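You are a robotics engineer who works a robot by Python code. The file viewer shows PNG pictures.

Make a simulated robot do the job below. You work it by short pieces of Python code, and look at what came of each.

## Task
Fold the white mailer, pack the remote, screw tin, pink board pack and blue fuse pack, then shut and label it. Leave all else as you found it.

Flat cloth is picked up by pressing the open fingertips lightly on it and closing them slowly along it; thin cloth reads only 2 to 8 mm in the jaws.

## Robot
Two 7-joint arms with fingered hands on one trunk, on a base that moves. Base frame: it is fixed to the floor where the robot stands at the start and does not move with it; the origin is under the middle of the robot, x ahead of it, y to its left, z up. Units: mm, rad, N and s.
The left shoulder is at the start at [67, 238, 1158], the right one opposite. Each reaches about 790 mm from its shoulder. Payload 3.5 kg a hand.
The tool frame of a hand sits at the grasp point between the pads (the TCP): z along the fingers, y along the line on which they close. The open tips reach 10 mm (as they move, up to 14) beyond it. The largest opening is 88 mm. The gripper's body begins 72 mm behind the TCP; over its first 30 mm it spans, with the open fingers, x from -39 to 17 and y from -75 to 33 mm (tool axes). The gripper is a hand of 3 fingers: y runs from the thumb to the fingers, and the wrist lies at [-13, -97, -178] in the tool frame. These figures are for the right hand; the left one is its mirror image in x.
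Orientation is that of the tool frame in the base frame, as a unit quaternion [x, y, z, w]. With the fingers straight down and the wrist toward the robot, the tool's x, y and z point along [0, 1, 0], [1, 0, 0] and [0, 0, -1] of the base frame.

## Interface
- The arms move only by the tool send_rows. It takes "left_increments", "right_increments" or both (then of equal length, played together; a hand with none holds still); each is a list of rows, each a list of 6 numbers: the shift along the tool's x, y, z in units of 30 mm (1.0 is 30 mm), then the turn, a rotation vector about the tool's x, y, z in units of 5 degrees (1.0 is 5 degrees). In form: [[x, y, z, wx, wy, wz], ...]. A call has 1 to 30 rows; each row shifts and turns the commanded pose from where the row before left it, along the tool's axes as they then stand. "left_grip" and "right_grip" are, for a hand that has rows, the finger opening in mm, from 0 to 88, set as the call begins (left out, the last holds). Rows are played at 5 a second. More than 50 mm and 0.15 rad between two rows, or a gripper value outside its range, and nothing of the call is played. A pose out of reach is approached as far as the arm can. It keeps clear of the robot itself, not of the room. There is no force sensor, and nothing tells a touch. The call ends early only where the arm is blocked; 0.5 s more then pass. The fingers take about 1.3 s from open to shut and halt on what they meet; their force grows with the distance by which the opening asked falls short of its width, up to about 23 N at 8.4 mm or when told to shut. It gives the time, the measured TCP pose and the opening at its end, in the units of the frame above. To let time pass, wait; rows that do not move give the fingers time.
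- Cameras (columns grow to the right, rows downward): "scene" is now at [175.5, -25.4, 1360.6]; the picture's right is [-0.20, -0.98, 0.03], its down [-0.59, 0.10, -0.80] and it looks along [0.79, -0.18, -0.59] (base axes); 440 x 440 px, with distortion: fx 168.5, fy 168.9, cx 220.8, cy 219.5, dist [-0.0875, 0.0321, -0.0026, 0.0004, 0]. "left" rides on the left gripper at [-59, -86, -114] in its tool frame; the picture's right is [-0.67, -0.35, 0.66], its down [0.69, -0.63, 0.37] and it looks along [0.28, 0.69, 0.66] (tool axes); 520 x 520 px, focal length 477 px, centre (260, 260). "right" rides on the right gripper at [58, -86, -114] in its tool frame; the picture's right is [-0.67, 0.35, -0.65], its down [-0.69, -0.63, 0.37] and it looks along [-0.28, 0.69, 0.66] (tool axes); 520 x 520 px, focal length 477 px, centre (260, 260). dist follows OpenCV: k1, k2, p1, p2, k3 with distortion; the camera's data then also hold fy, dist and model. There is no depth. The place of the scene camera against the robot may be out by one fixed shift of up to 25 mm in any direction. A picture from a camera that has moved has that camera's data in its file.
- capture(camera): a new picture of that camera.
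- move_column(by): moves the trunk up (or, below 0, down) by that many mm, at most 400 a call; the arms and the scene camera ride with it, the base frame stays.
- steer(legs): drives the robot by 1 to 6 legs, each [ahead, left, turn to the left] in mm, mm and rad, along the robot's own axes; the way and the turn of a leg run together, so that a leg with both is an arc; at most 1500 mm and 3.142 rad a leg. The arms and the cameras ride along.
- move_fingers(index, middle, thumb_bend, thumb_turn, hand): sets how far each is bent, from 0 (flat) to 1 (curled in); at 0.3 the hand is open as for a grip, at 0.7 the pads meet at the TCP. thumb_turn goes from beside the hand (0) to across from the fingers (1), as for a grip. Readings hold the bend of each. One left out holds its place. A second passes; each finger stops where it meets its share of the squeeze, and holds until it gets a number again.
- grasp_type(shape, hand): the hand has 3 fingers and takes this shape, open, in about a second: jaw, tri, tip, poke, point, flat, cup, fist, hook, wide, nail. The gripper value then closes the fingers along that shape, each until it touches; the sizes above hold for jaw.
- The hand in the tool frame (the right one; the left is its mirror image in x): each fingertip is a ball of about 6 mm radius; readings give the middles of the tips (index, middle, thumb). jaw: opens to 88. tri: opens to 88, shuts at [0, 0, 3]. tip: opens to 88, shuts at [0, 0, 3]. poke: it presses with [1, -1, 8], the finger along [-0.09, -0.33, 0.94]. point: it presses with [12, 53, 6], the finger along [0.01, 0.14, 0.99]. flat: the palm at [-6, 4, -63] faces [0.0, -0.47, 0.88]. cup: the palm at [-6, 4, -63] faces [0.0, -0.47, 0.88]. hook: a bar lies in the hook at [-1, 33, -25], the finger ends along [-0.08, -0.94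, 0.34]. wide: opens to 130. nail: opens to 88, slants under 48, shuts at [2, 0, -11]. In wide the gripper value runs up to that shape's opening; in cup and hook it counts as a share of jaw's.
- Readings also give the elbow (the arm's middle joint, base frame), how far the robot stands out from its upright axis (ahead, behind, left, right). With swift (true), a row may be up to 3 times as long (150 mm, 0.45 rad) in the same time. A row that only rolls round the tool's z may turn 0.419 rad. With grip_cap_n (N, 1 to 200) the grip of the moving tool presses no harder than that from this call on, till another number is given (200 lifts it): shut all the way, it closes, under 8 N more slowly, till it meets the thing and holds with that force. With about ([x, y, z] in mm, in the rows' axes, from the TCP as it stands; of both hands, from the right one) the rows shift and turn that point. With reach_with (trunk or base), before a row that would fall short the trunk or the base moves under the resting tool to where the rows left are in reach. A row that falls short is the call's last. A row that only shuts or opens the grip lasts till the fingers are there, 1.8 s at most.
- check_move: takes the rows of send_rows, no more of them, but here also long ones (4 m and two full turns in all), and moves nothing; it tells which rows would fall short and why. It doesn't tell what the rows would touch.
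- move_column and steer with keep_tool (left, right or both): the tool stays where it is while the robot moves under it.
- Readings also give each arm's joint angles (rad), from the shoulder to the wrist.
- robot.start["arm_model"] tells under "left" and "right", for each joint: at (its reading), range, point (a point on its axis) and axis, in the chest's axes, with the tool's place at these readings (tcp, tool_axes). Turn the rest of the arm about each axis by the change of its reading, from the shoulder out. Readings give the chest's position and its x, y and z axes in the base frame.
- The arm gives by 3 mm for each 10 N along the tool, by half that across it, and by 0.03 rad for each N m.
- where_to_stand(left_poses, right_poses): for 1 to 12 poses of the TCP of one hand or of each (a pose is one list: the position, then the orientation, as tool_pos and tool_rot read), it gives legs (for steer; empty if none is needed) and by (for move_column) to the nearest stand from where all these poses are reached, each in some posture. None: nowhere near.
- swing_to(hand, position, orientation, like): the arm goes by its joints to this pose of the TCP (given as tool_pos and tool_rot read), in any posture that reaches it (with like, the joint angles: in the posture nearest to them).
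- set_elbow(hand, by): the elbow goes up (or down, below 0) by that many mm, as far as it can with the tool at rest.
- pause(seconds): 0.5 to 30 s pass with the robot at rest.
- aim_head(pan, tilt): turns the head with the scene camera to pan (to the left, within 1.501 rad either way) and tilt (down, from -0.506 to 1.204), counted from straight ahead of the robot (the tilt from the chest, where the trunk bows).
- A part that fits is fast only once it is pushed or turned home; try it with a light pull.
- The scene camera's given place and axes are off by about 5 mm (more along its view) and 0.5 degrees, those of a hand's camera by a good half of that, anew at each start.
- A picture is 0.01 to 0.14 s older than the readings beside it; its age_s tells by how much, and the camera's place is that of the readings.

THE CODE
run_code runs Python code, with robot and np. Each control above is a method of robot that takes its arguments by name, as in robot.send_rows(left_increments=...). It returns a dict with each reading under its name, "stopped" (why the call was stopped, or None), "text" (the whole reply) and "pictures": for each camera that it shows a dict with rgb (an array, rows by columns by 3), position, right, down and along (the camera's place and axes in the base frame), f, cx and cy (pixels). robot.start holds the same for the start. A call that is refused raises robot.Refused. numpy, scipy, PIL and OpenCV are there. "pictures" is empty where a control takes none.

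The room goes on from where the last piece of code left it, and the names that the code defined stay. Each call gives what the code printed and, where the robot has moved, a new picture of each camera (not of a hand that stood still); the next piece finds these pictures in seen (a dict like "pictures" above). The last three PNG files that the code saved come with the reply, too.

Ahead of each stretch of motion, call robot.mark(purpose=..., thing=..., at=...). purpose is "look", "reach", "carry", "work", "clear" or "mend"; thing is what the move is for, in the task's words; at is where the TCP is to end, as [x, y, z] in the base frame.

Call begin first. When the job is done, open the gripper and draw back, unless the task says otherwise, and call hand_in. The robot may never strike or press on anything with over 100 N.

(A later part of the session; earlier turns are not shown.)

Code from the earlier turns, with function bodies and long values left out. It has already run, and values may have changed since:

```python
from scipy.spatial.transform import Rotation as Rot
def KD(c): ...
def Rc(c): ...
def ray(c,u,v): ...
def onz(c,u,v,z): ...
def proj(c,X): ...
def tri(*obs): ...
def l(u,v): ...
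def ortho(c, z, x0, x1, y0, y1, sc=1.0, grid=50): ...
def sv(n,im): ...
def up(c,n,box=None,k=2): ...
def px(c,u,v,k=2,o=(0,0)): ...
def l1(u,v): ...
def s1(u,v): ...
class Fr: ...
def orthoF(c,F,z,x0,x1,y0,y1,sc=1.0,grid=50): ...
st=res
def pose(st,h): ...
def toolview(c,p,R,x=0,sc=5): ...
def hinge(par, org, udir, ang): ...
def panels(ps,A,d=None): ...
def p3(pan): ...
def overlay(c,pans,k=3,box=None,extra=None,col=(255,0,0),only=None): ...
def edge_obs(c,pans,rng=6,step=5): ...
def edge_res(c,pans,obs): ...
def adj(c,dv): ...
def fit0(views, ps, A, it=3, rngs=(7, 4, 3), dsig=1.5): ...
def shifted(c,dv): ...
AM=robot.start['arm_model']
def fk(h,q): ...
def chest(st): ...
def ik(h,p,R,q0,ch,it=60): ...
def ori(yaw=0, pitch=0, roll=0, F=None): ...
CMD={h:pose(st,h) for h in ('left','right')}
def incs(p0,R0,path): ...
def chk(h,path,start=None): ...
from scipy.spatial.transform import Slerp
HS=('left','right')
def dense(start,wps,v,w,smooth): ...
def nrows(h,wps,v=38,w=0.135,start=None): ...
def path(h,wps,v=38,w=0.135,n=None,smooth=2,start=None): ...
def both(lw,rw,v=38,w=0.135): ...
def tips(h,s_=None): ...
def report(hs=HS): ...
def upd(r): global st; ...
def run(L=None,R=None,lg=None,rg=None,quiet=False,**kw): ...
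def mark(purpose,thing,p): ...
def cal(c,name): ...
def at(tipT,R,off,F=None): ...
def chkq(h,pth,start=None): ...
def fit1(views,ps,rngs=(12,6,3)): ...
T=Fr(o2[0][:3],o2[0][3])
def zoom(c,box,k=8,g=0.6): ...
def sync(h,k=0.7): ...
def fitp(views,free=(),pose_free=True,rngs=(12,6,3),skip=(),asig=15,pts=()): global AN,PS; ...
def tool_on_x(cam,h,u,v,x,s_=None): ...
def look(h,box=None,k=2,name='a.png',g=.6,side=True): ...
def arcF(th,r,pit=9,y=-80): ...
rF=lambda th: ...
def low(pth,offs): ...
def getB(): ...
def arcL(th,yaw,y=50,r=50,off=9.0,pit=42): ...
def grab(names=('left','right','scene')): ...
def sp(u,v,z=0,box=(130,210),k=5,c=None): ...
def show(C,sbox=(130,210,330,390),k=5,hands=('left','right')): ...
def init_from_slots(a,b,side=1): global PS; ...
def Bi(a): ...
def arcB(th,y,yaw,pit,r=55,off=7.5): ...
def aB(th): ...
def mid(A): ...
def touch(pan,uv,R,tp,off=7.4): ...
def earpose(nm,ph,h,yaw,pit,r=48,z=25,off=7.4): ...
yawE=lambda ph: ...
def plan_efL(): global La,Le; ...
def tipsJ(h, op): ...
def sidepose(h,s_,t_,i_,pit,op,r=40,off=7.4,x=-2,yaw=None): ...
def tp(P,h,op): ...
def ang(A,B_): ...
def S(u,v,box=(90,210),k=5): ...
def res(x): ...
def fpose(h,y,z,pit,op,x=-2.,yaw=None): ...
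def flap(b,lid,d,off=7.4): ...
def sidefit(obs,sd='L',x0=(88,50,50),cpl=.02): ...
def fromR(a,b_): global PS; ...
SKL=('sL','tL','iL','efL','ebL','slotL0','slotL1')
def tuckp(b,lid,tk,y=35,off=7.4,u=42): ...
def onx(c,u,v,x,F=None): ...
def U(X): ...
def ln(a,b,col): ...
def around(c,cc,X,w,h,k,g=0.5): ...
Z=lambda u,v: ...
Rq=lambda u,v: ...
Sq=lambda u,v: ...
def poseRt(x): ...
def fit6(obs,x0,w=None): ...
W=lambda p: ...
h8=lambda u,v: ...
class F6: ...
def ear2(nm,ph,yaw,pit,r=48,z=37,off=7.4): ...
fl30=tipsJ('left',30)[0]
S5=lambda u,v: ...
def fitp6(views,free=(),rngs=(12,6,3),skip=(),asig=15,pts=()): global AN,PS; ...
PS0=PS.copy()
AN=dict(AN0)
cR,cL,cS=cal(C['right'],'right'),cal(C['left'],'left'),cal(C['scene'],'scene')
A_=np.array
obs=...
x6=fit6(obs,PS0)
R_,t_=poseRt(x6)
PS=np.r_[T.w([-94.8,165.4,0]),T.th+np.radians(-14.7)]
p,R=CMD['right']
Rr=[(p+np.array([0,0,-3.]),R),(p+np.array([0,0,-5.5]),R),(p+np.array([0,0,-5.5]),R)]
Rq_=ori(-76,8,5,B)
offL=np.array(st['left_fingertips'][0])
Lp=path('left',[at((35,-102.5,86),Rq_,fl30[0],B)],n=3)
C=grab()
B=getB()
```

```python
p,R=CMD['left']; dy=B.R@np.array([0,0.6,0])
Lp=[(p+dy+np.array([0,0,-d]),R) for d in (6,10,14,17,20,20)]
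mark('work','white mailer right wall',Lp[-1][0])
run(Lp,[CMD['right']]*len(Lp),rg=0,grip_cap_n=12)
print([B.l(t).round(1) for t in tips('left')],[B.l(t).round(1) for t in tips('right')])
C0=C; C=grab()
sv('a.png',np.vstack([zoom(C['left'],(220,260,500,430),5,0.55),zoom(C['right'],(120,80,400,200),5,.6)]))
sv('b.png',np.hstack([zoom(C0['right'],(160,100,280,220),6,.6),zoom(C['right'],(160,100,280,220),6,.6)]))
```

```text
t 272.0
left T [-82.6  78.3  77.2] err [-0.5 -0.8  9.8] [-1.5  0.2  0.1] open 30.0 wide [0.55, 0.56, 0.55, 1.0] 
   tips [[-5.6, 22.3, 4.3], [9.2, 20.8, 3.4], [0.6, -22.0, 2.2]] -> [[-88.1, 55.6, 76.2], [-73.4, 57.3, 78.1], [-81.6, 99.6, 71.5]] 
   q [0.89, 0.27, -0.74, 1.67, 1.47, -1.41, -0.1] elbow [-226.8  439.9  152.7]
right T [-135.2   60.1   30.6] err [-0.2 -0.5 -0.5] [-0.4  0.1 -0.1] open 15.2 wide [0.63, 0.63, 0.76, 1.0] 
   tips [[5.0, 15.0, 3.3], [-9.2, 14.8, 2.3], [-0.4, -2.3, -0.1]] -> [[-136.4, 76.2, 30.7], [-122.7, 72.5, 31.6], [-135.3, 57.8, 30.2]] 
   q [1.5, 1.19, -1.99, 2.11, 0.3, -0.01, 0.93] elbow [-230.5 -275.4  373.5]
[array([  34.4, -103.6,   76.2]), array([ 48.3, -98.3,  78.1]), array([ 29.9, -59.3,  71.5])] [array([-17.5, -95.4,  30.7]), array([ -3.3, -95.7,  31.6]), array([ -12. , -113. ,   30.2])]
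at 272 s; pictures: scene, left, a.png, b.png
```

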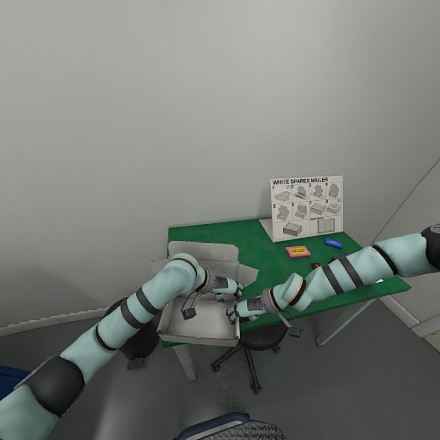

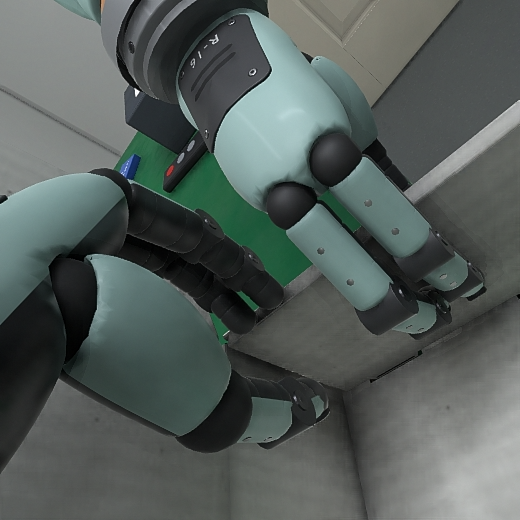

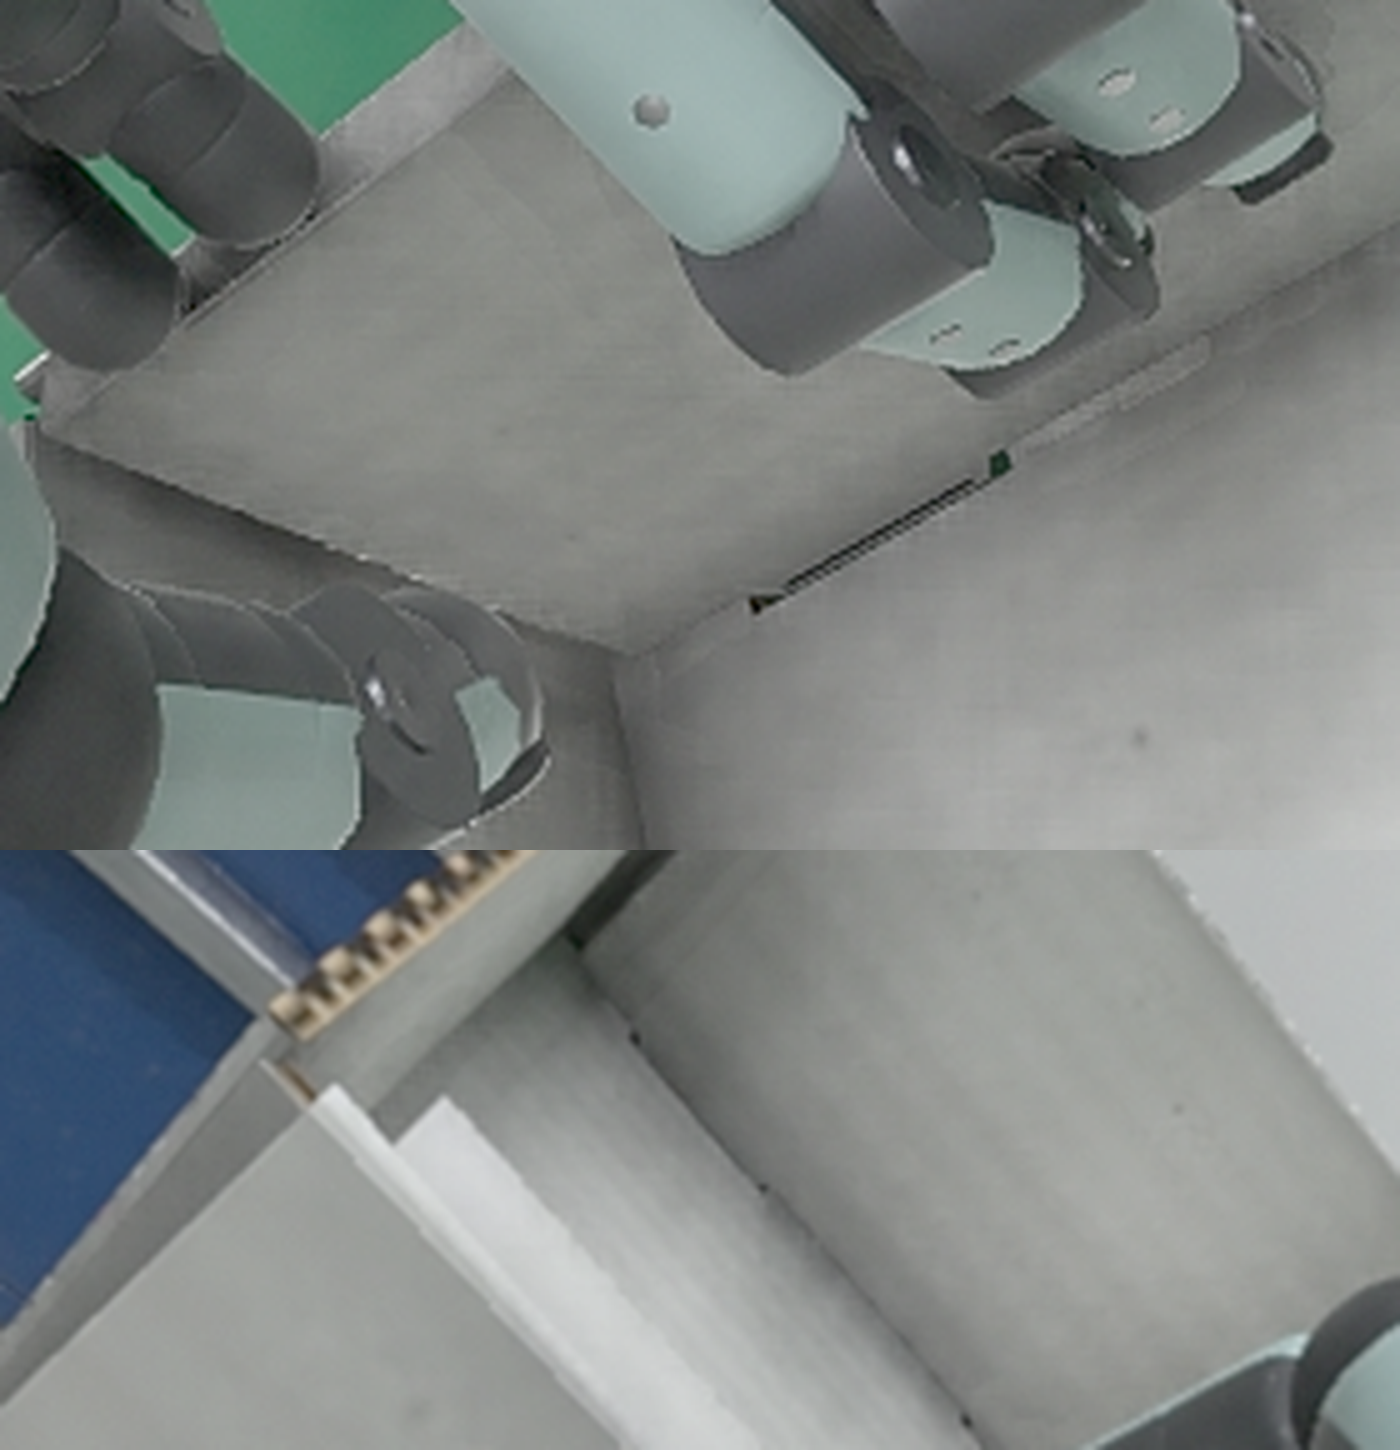

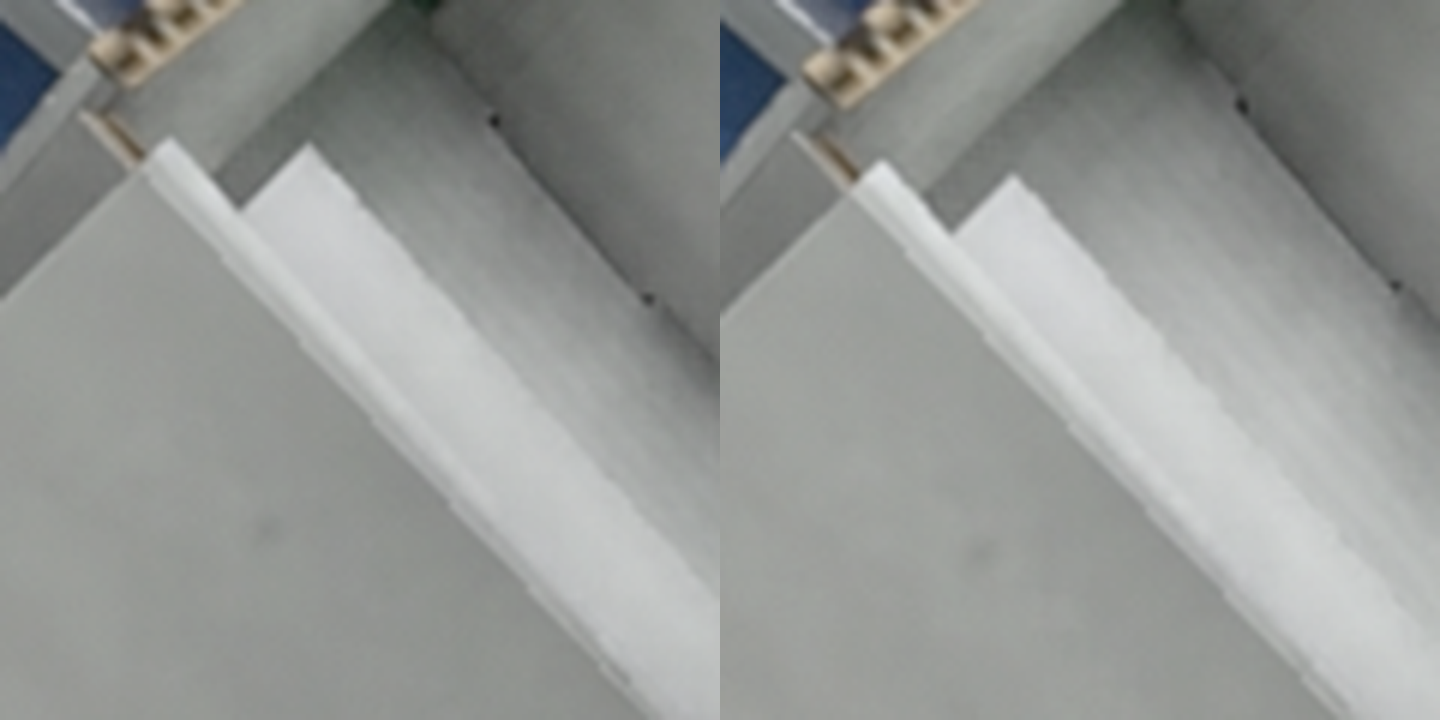

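```python
Rl=ori(-84,8,4,B)
p,R=CMD['left']
W=[(p+np.array([0,0,42.]),R),(B.w([22,-10,108]),Rl),(B.w([20,104,108]),Rl),(B.w([20,104,85]),Rl),(B.w([20,104,48]),Rl)]
Lp=path('left',W,v=34)
print(len(Lp),chk('left',Lp))
print(np.round([B.l(q[0]) for q in Lp],0).tolist())
```

```text
10 every row is in reach
left fingertips at the last pose, as now bent (base frame): [[799.0, 526.0, 848.0], [812.0, 521.0, 849.0], [822.0, 564.0, 844.0]]
[[34.0, -78.0, 86.0], [32.0, -66.0, 104.0], [27.0, -39.0, 109.0], [23.0, -8.0, 108.0], [21.0, 24.0, 108.0], [21.0, 56.0, 108.0], [20.0, 85.0, 106.0], [20.0, 101.0, 90.0], [20.0, 104.0, 61.0], [20.0, 104.0, 48.0]]
at 272 s; pictures: scene
```

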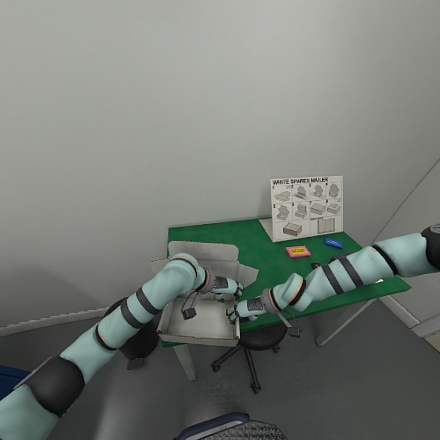

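```python
upd(robot.pause(seconds=3))
mark('reach','white mailer left wall',Lp[-1][0])
run(Lp)
C=grab(); show(C)
sv('a.png',np.hstack([zoom(C0['right'],(160,100,280,220),6,.6),zoom(C['right'],(160,100,280,220),6,.6)]))
print([B.l(t).round(1) for t in tips('left')],[B.l(t).round(1) for t in tips('right')])
```

```text
t 277.4
left T [-51.3 258.9  45.3] err [-0.2 -1.5 -2.7] [ 0.1 -0.1  0.2] open 31.0 wide [0.57, 0.57, 0.56, 1.0] 
   tips [[-5.3, 20.3, 2.5], [8.8, 20.8, 3.4], [0.6, -22.0, 2.2]] -> [[-59.3, 239.3, 45.3], [-45.3, 236.9, 45.4], [-47.6, 280.1, 40.1]] 
   q [0.73, 0.61, -0.53, 1.66, 1.92, -1.58, -0.54] elbow [-260.4  552.1  159.8]
[array([17.2, 81.6, 45.3]), array([31.3, 82.6, 45.4]), array([ 18.6, 124. ,  40.1])] [array([-16.7, -95.8,  31.6]), array([ -2.5, -96.1,  32.5]), array([ -11.5, -114.3,   29.2])]
at 277 s; pictures: scene, right, left, s.png, h.png, a.png
```

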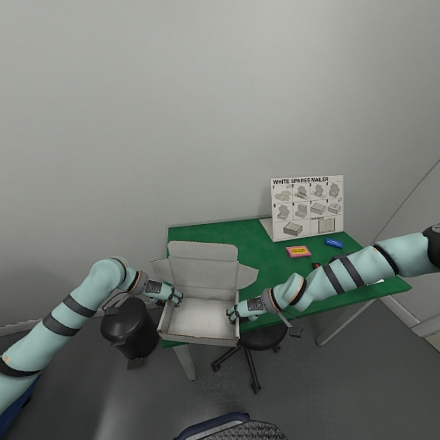

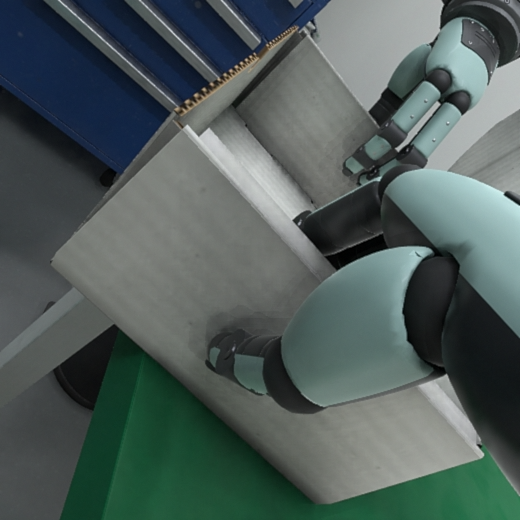

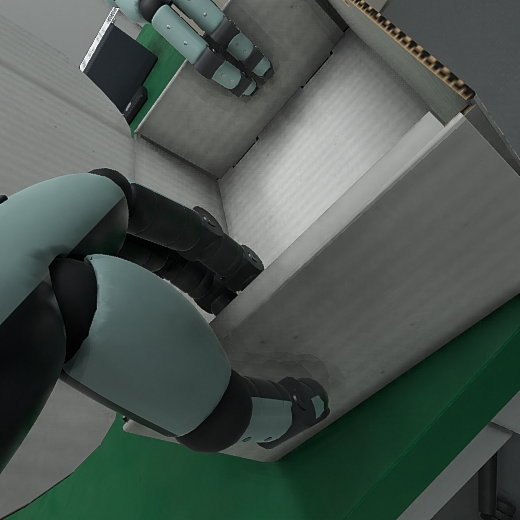

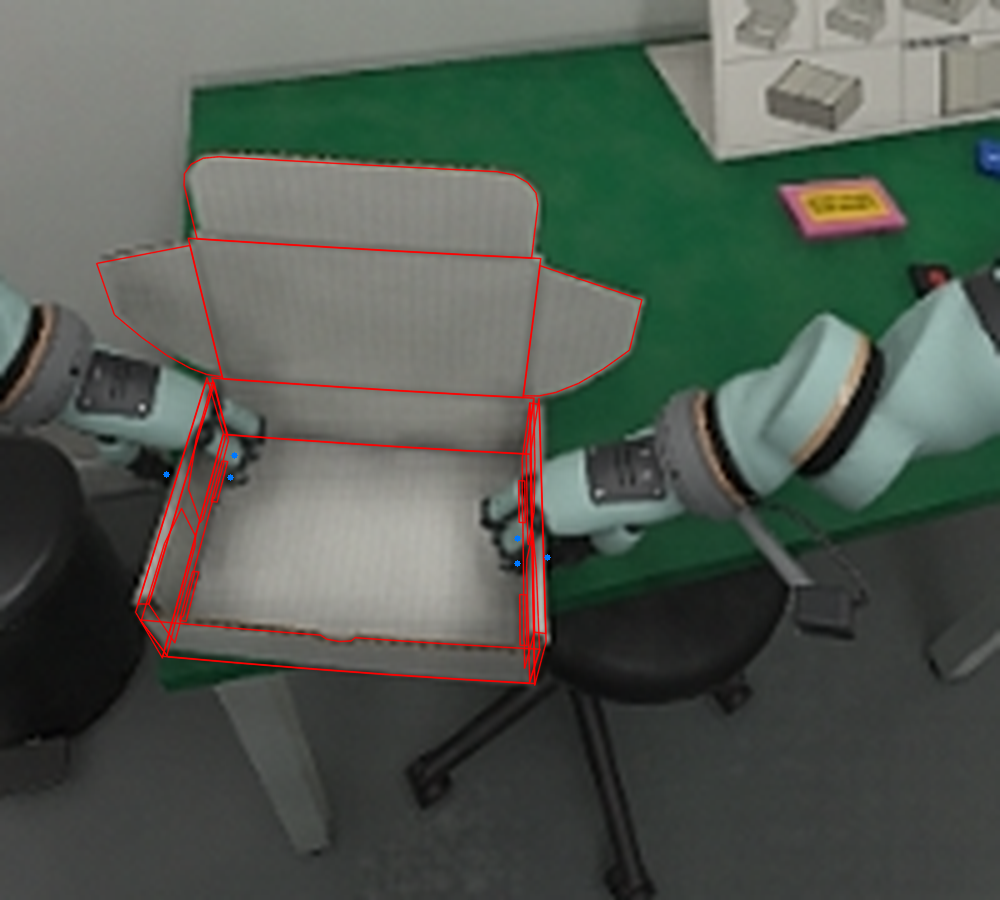

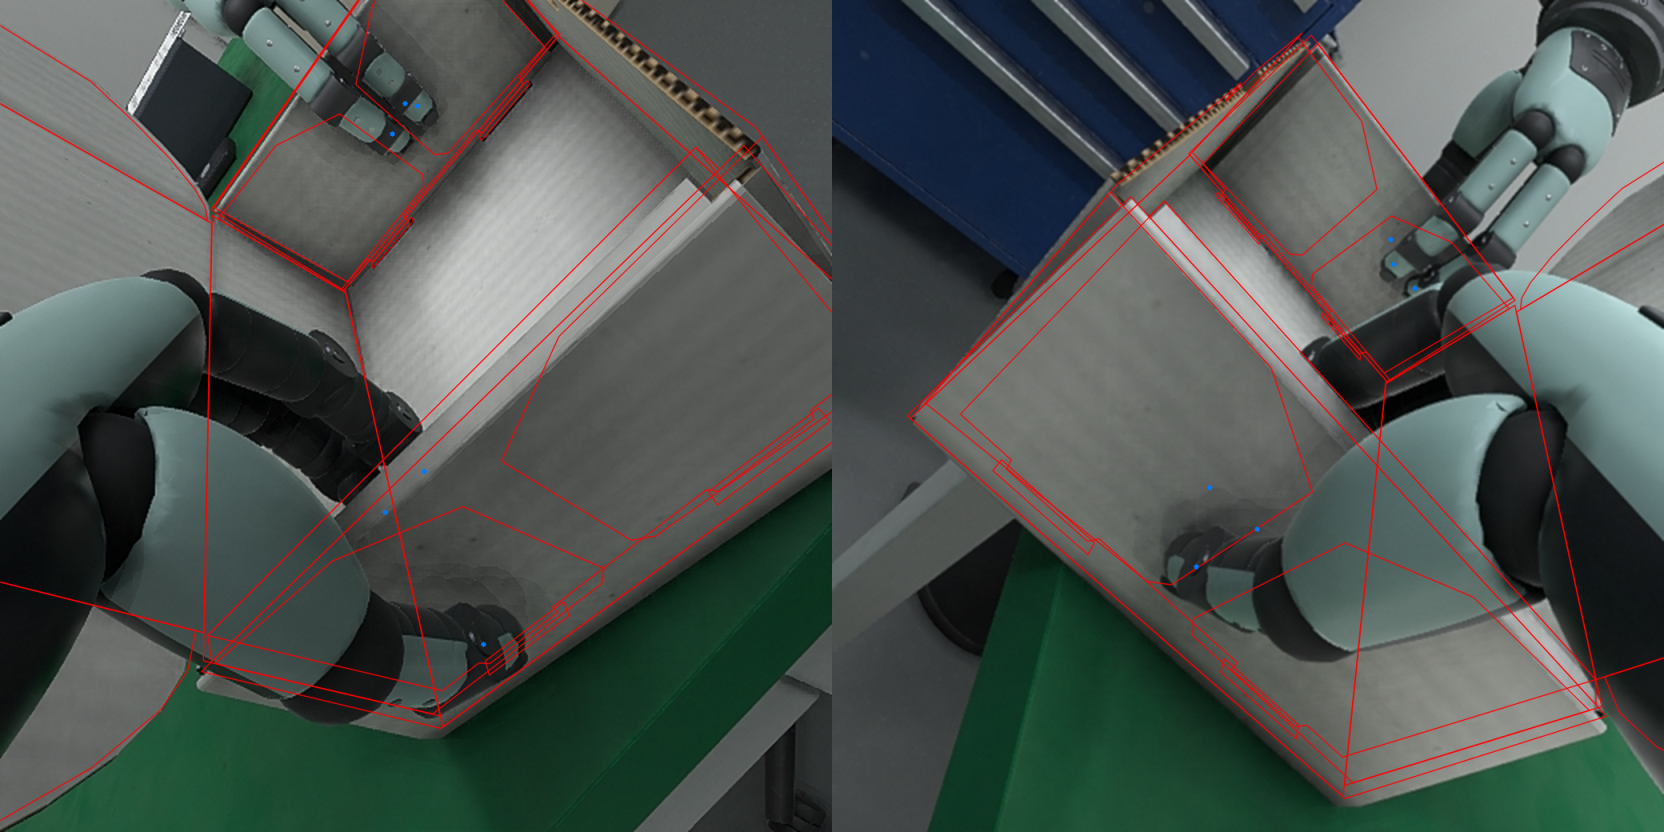

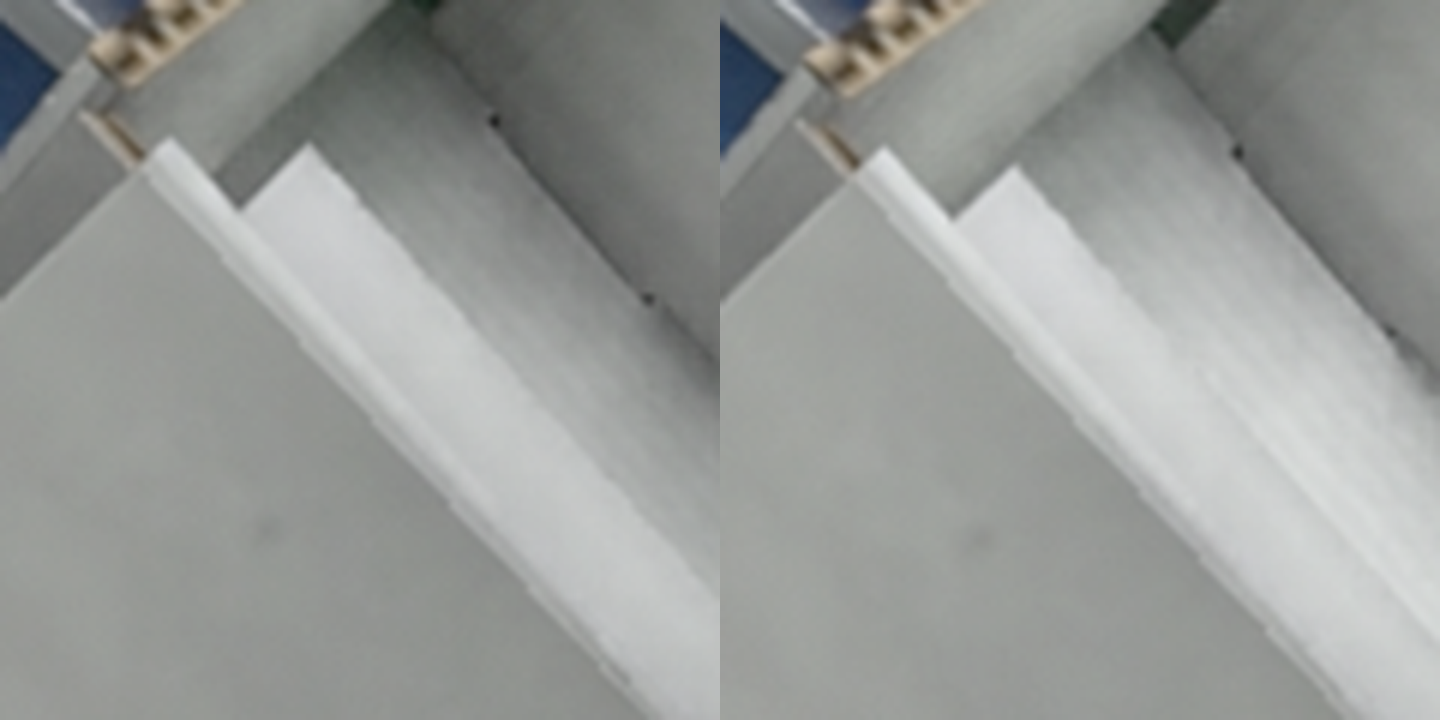

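```python
sv('a.png',zoom(C['left'],(200,10,370,190),7,0.55))
cams=fitp([(C['scene'],'scene'),(C['left'],'left'),(C['right'],'right')],free=('sR','sL','f','lid','b'),skip=('tL','iL','efL','ebL','slotL0','slotL1','tR','efR','ebR'),rngs=(8,4,3))
B=getB()
print([B.l(t).round(1) for t in tips('left')],[B.l(t).round(1) for t in tips('right')])
print(st['robot x, y, heading'],st['stands out'],T.th,T.o)
```

```text
[(77, 0.21), (4, 0.41), (36, 0.26)] []
pose [-96.2 163.8   0. ] yaw -14.47 {'sR': (89.8, 1.0), 'sL': (83.5, 1.2), 'f': (87.2, 0.1), 'lid': (0.4, 1.8), 'b': (87.5, 1.4)}
[array([16.9, 82.4, 45.3]), array([31. , 83.5, 45.4]), array([ 18. , 124.7,  40.1])] [array([-16.2, -95.2,  31.6]), array([ -2. , -95.5,  32.5]), array([ -11. , -113.7,   29.2])]
[345.6, 601.1, -0.297] [535.0, 254.0, 450.0, 527.0] -0.29483823268233705 [786.3 281.6 801.8]
at 277 s; pictures: a.png
```

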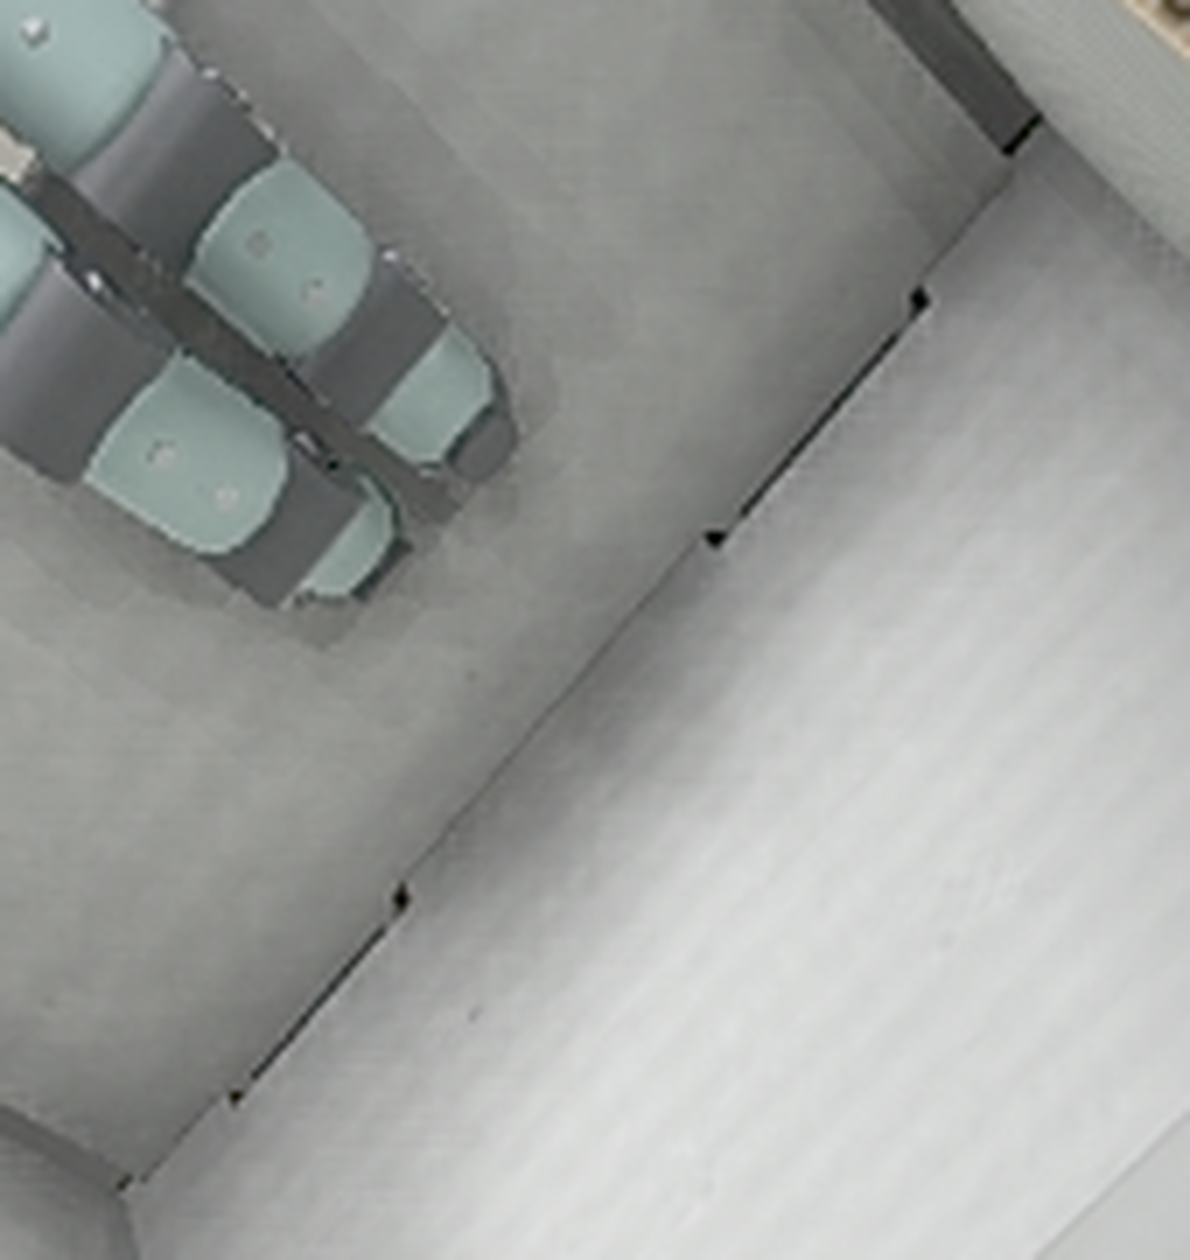

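```python
am=robot.start['arm_model']
import json
print(json.dumps(am['right'])[:2500])
print(st['chest position'],st['chest axes'])
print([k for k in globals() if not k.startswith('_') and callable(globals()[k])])
```

```text
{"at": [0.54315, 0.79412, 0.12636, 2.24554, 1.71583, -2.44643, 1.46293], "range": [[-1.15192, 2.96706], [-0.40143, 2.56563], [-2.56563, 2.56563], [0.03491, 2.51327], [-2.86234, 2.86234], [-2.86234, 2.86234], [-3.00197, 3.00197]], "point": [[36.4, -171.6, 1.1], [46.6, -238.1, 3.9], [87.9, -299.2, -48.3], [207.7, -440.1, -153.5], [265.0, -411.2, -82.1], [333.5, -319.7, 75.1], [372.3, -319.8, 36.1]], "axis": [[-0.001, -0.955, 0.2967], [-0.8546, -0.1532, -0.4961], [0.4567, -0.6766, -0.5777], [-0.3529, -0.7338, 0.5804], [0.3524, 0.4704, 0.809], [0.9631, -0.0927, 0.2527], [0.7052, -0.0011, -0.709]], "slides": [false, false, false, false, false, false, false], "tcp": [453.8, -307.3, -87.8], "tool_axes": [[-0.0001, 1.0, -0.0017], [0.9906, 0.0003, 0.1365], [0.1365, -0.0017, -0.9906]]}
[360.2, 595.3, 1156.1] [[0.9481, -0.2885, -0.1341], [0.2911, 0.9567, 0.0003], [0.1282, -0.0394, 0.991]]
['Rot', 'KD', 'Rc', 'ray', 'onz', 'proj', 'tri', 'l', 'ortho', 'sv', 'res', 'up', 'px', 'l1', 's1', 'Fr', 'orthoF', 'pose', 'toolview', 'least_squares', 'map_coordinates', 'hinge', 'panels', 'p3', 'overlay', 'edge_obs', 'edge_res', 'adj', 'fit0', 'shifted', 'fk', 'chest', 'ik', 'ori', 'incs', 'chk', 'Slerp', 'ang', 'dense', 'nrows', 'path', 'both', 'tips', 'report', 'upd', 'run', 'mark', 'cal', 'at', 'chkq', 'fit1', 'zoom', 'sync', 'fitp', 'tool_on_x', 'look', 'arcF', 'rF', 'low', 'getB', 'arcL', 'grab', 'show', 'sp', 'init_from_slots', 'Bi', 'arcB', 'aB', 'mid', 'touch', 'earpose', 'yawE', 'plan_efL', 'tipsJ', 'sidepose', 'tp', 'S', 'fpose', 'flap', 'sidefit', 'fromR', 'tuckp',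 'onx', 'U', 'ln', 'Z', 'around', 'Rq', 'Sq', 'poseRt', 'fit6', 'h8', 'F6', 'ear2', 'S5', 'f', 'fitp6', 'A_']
at 277 s; pictures: none, as the robot has not moved
```

```python
def lidax(phi):
    f=np.radians(phi); return np.array([-np.sin(f),0,np.cos(f)]),np.array([-np.cos(f),0,-np.sin(f)])
HG=np.array([69.3,0,69.]); EY=np.array([0,1.,0])
def flapax(h,de,phi):
    sg=1 if h=='left' else -1; eb,en=lidax(phi); d=np.radians(de)
    return sg*EY*np.cos(d)+en*np.sin(d), -sg*EY*np.sin(d)+en*np.cos(d)
def fpin(h,de,phi,lam,gam,a=42,b=92,F=None,back=0,HG_=None):
    F=F or B; sg=1 if h=='left' else -1; eb,en=lidax(phi); ea,em=flapax(h,de,phi); ea2,em2=flapax(h,de-lam,phi); g=np.radians(gam)
    z=-(ea2*np.cos(g)+eb*np.sin(g)); y=-em2; x=np.cross(y,z)
    p=(HG if HG_ is None else HG_)+sg*97.2*EY+b*eb+a*ea-1.25*em-back*z
    return F.w(p),F.R@np.c_[x,y,z]
def margin(h,q):
    rg=np.array(AM[h]['range']); return np.minimum(q-rg[:,0],rg[:,1]-q)
def track(h,poses,q0,ch,F,sub=6,verbose=True):
    q=np.array(q0,float); out=[]; prev=None
    for P in poses:
        if prev is not None:
            for s in np.linspace(0,1,sub+1)[1:-1]:
                R=Slerp([0,1],Rot.from_matrix([prev[1],P[1]]))(s).as_matrix(); q=ik(h,prev[0]+s*(P[0]-prev[0]),R,q,ch)[0]
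        q,ep,er,pts=ik(h,P[0],P[1],q,ch); prev=P
        if verbose: print('  ',q.round(2),'err',round(ep),round(er),'elb',F.l(pts[3]).round(0),'wr',F.l(pts[5]).round(0),'cam',F.l(P[0]+P[1]@np.array([58 if h=='right' else -58,-86,-114])).round(0))
    return q
ch=chest(st)
for bx in (-20,40):
  Bv=Fr(T.w([bx,178,0]),T.th)
  for gam in (25,45):
    print('bx',bx,'gam',gam)
    for h in ('right',):
        q0=AM[h]['at']
        S_=[fk(h,q0)]; P0=(ch[0]+ch[1]@S_[0][0],ch[1]@S_[0][1])
        track(h,[P0]+[fpin(h,*a,gam,F=Bv) for a in [(0,0,0),(50,0,10),(95,0,25),(95,25,25),(95,45,25)]],q0,ch,Bv)
```

```text
bx -20 gam 25
   [ 0.5  0.8  0.1  2.2  1.7 -2.5  1.5] err 0 0 elb [-294. -442.  174.] wr [-138. -322.  384.] cam [-127. -251.  320.]
   [ 0.6  0.   0.4  1.7  1.4 -1.7  0.9] err 0 0 elb [-274. -241.   94.] wr [ -26. -306.  225.] cam [ -15. -218.  262.]
   [ 0.3 -0.3  0.1  2.2  0.4 -1.3  1.3] err 0 0 elb [-381. -141.   70.] wr [-143. -190.  225.] cam [ -79. -130.  262.]
   [ 0.2 -0.4 -0.3  2.1 -0.6 -1.3  2.1] err 0 0 elb [-400. -122.   75.] wr [-162.  -61.  225.] cam [-76. -41. 262.]
   [-0.1 -0.3 -0.4  1.9 -1.5 -0.7  2.8] err 0 0 elb [-481. -133.   70.] wr [-206.  -61.  112.] cam [-144.  -41.  182.]
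   [ 0.1  0.2 -0.7  1.7 -1.4 -1.2  3. ] err 63 40 elb [-474. -243.   50.] wr [-226. -102.   12.] cam [-170.  -41.  102.]
bx -20 gam 45
   [ 0.5  0.8  0.1  2.2  1.7 -2.5  1.5] err 0 0 elb [-294. -442.  174.] wr [-138. -322.  384.] cam [-127. -251.  320.]
   [ 0.7  0.2  0.2  1.8  1.3 -1.8  1.1] err 0 0 elb [-257. -272.  107.] wr [ -26. -274.  278.] cam [ -15. -179.  283.]
   [ 0.5 -0.1 -0.1  2.2  0.4 -1.8  1.6] err 0 0 elb [-324. -190.   74.] wr [-123. -166.  278.] cam [ -53. -100.  283.]
   [ 0.5 -0.3 -0.3  2.  -0.2 -1.9  2.2] err 0 0 elb [-333. -130.   88.] wr [-132.  -50.  278.] cam [-39. -28. 283.]
   [ 0.1 -0.1 -0.6  2.1 -0.7 -1.4  2.5] err 0 0 elb [-413. -202.   51.] wr [-202.  -50.  173.] cam [-119.  -28.  217.]
   [-0.1 -0.2 -0.5  1.8 -1.6 -0.9  3. ] err 1 5 elb [-479. -176.   57.] wr [-221.  -51.   77.] cam [-159.  -28.  143.]
bx 40 gam 25
   [ 0.5  0.8  0.1  2.2  1.7 -2.5  1.5] err 0 0 elb [-354. -442.  174.] wr [-198. -322.  384.] cam [-187. -251.  320.]
   [ 0.8  0.1  0.4  1.4  1.4 -1.6  0.8] err 0 0 elb [-290. -246.  126.] wr [ -26. -306.  225.] cam [ -15. -218.  262.]
   [ 0.5 -0.3  0.2  2.   0.4 -1.2  1.2] err 0 0 elb [-390. -145.   84.] wr [-143. -190.  225.] cam [ -79. -130.  262.]
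   [ 0.4 -0.4 -0.2  1.9 -0.6 -1.3  2.2] err 0 0 elb [-408. -120.   87.] wr [-162.  -61.  225.] cam [-76. -41. 262.]
   [ 0.1 -0.3 -0.3  1.8 -1.5 -0.7  2.8] err 0 0 elb [-481. -132.   69.] wr [-206.  -61.  112.] cam [-144.  -41.  182.]
   [ 0.2  0.1 -0.6  1.6 -1.4 -1.1  3. ] err 60 40 elb [-487. -218.   49.] wr [-229.  -97.   14.] cam [-170.  -41.  102.]
bx 40 gam 45
   [ 0.5  0.8  0.1  2.2  1.7 -2.5  1.5] err 0 0 elb [-354. -442.  174.] wr [-198. -322.  384.] cam [-187. -251.  320.]
   [ 0.8  0.2  0.2  1.5  1.2 -1.7  0.9] err 0 0 elb [-278. -267.  139.] wr [ -26. -274.  278.] cam [ -15. -179.  283.]
   [ 0.6 -0.1  0.   1.9  0.3 -1.7  1.6] err 0 0 elb [-342. -191.   94.] wr [-123. -166.  278.] cam [ -53. -100.  283.]
   [ 0.6 -0.3 -0.1  1.8 -0.3 -1.8  2.2] err 0 0 elb [-351. -128.  108.] wr [-132.  -50.  278.] cam [-39. -28. 283.]
   [ 0.3 -0.1 -0.5  1.9 -0.7 -1.3  2.5] err 0 0 elb [-430. -184.   61.] wr [-202.  -50.  173.] cam [-119.  -28.  217.]
   [ 0.1 -0.2 -0.4  1.7 -1.6 -0.9  3. ] err 1 4 elb [-486. -161.   59.] wr [-221.  -51.   77.] cam [-159.  -28.  143.]
at 277 s; pictures: none, as the robot has not moved
```

```python
def rigid(P,F0,F1): return (F1.w(F0.l(P[0])),F1.R@F0.R.T@P[1])
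b0=T.l(B.o); y0=B.th-T.th
Fs=[Fr(T.w([b0[0]+s*(20-b0[0]),b0[1]+s*(178-b0[1]),z]),T.th+y0*(1-s)) for s,z in [(0,5),(.03,11),(.14,16),(.32,18),(.52,18),(.72,18),(.88,18),(.97,18),(1,18)]]
Lp=[rigid(CMD['left'],B,F) for F in Fs]; Rp=[rigid(CMD['right'],B,F) for F in Fs]
chkq('left',Lp); chkq('right',Rp)
mark('reach','white mailer left wall',CMD['left'][0])
run([CMD['left']],None,lg=0,grip_cap_n=12)
print([B.l(t).round(1) for t in tips('left')],[B.l(t).round(1) for t in tips('right')])
```

```text
left 9 every row is in reach
right 9 every row is in reach
t 279.6
left T [-51.5 258.8  45.2] err [-0.4 -1.5 -2.8] [ 0.3 -0.1  0.1] open 7.4 wide [0.71, 0.7, 0.63, 1.0] 
   tips [[-4.3, 4.8, 3.5], [8.5, 6.5, 3.7], [-0.5, -12.2, 2.4]] -> [[-56.3, 254.2, 42.1], [-43.8, 250.8, 43.0], [-50.2, 270.5, 41.2]] 
   q [0.73, 0.61, -0.53, 1.67, 1.92, -1.58, -0.53] elbow [-260.5  550.8  157.6]
[array([16. , 97.5, 42.1]), array([28.9, 97.3, 43. ]), array([ 17.9, 114.9,  41.2])] [array([-16.4, -95.1,  31.5]), array([ -2.2, -95.3,  32.4]), array([ -11.2, -113.6,   29.1])]
at 280 s; pictures: scene, left
```

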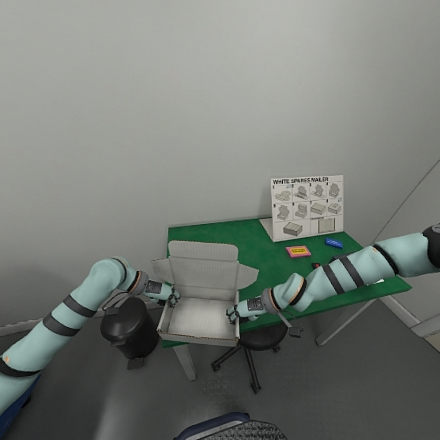

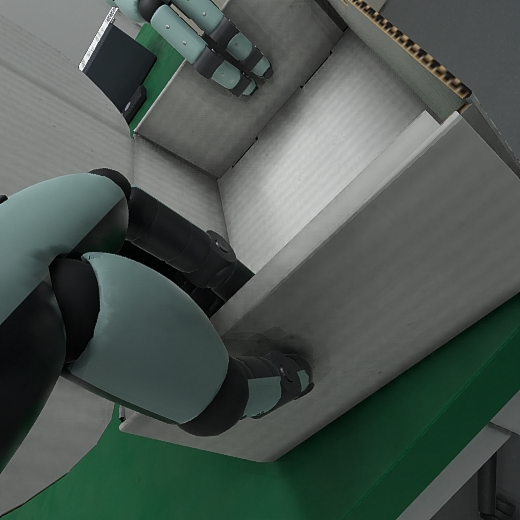

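```python
mark('carry','white mailer',Rp[-1][0])
run(Lp,Rp)
Bc=Fs[-1]
C=grab(); PS=np.r_[Bc.o,Bc.th]; show(C)
print([Bc.l(t).round(1) for t in tips('left')],[Bc.l(t).round(1) for t in tips('right')])
```

```text
t 282.4
left T [ 38.9 281.9  65.4] err [-0.6 -0.9 -0.6] [ 0.2  0.2 -0.2] open 6.7 wide [0.7, 0.69, 0.64, 1.0] 
   tips [[-5.3, 5.1, 2.4], [8.5, 6.5, 3.7], [-0.5, -12.2, 2.4]] -> [[34.4, 276.0, 63.4], [48.3, 276.0, 63.2], [37.3, 293.6, 61.3]] 
   q [0.86, 0.57, -0.47, 1.4, 1.84, -1.52, -0.51] elbow [-227.4  532.4  181.3]
right T [ 8.8 67.9 49. ] err [ 0.5 -0.5 -0.1] [-0.1 -0.4  0.1] open 12.6 wide [0.63, 0.64, 0.73, 1.0] 
   tips [[5.0, 15.0, 3.3], [-9.2, 13.7, 2.3], [1.2, -3.4, 1.0]] -> [[3.5, 83.2, 49.1], [17.7, 81.9, 49.9], [7.6, 64.8, 47.3]] 
   q [1.74, 0.82, -2.21, 1.38, 0.06, 0.79, 0.89] elbow [-163.8 -170.7  399.5]
[array([14.4, 98. , 45.4]), array([28.3, 98. , 45.2]), array([ 17.3, 115.6,  43.3])] [array([-16.5, -94.8,  31.1]), array([ -2.3, -96.1,  31.9]), array([ -12.4, -113.2,   29.3])]
at 282 s; pictures: scene, right, left, s.png, h.png
```

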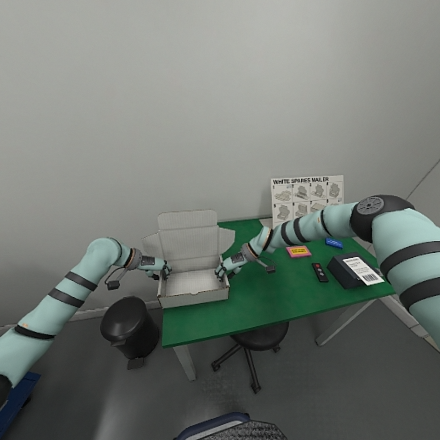

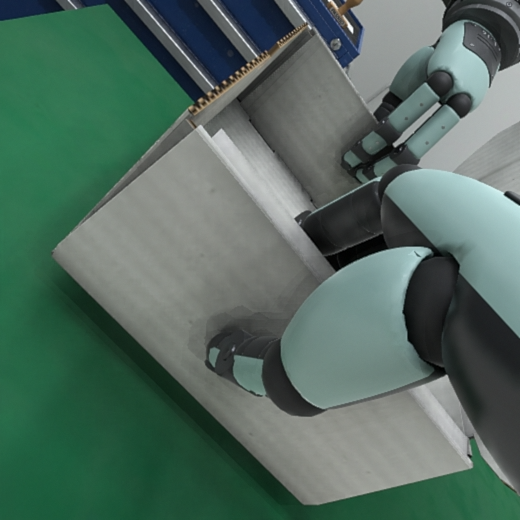

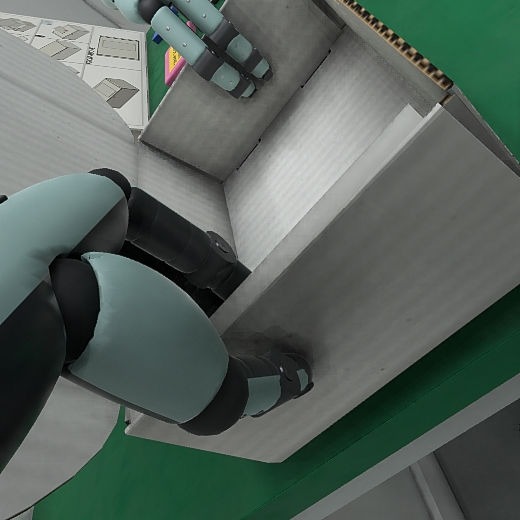

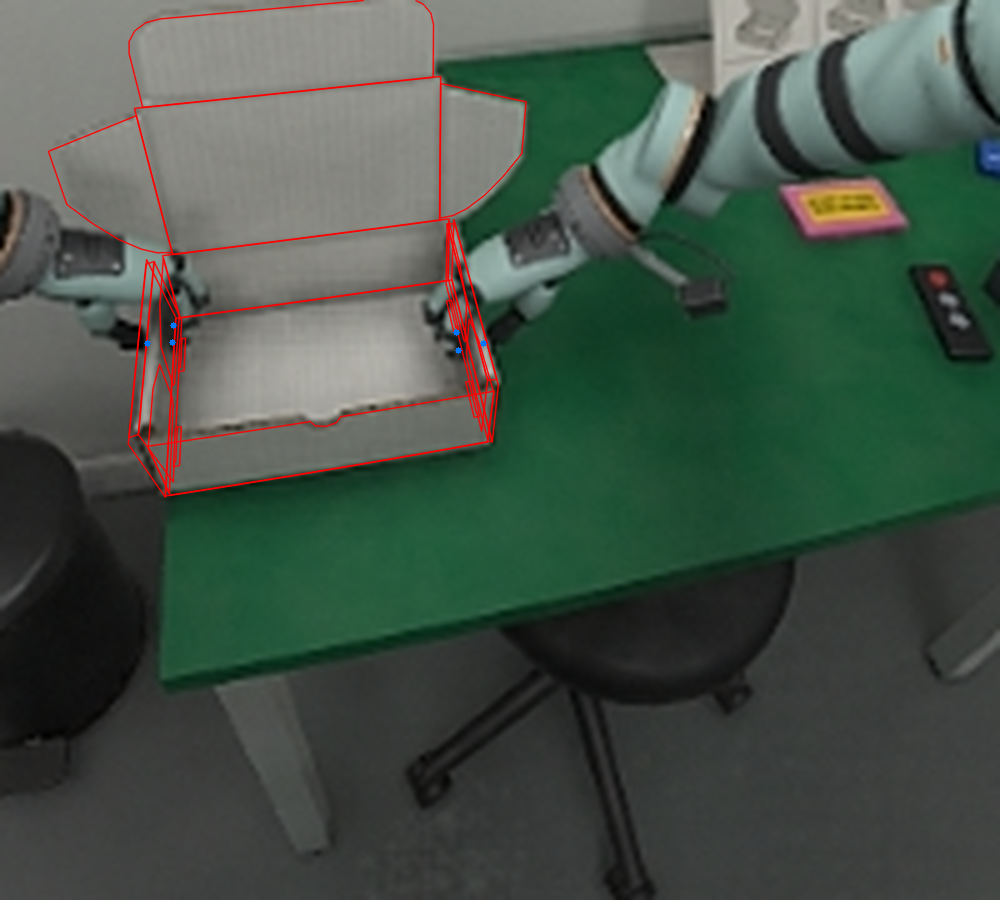

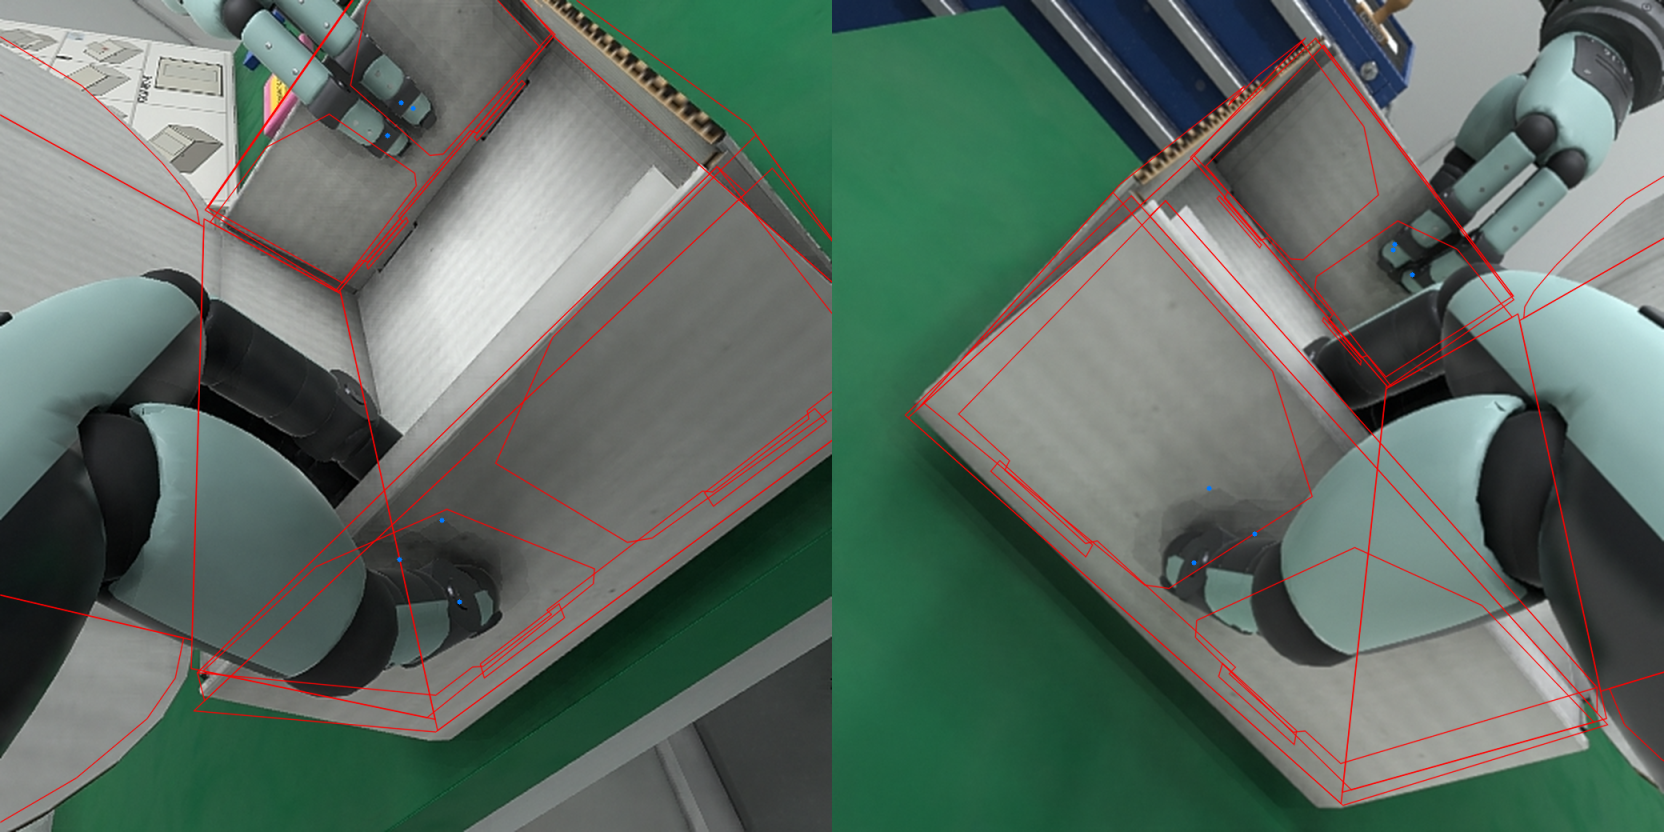

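```python
rb0=np.array(st['robot x, y, heading']); F0=Fr([rb0[0],rb0[1],0],rb0[2]); P0={h:pose(st,h) for h in HS}
mark('carry','white mailer',T.w([9,-110,31]))
r=upd(robot.steer(legs=[[0,-180,0]])); print(r['stopped'])
rb1=np.array(st['robot x, y, heading']); F1=Fr([rb1[0],rb1[1],0],rb1[2]); print(T.l([rb1[0],rb1[1],0]),rb1[2]-T.th)
for h in HS: CMD[h]=rigid(CMD[h],F0,F1)
Bc=Fr(F1.w(F0.l(Bc.o)),Bc.th+rb1[2]-rb0[2]); PS=np.r_[Bc.o,Bc.th]
report()
C=grab(); AN['sL']=90; AN['sR']=90
show(C,sbox=(150,190,390,390),k=4)
```

```text
None
[-512.1   -2.2 -801.8] -0.0021617673176629326
left T [ 39.3 101.9  65.5] err [-2.6 -0.9 -0.5] [ 0.2  0.2 -0.4] open 5.9 wide [0.7, 0.69, 0.64, 1.0] 
   tips [[-5.3, 5.1, 2.4], [8.5, 6.5, 3.7], [-0.5, -12.2, 2.4]] -> [[34.8, 95.9, 63.5], [48.7, 95.9, 63.3], [37.8, 113.5, 61.4]] 
   q [0.87, 0.57, -0.47, 1.4, 1.84, -1.52, -0.51] elbow [-230.2  348.9  180.3]
right T [   8.  -111.3   48.8] err [-2.6  0.2 -0.3] [ 0.  -0.3  0.2] open 12.6 wide [0.63, 0.64, 0.73, 1.0] 
   tips [[5.0, 15.0, 3.3], [-9.2, 13.7, 2.3], [1.2, -3.4, 1.0]] -> [[2.7, -96.1, 48.9], [17.0, -97.3, 49.7], [6.9, -114.4, 47.1]] 
   q [1.74, 0.82, -2.21, 1.38, 0.06, 0.79, 0.89] elbow [-162.1 -348.4  397.3]
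at 285 s; pictures: scene, right, left, s.png, h.png
```

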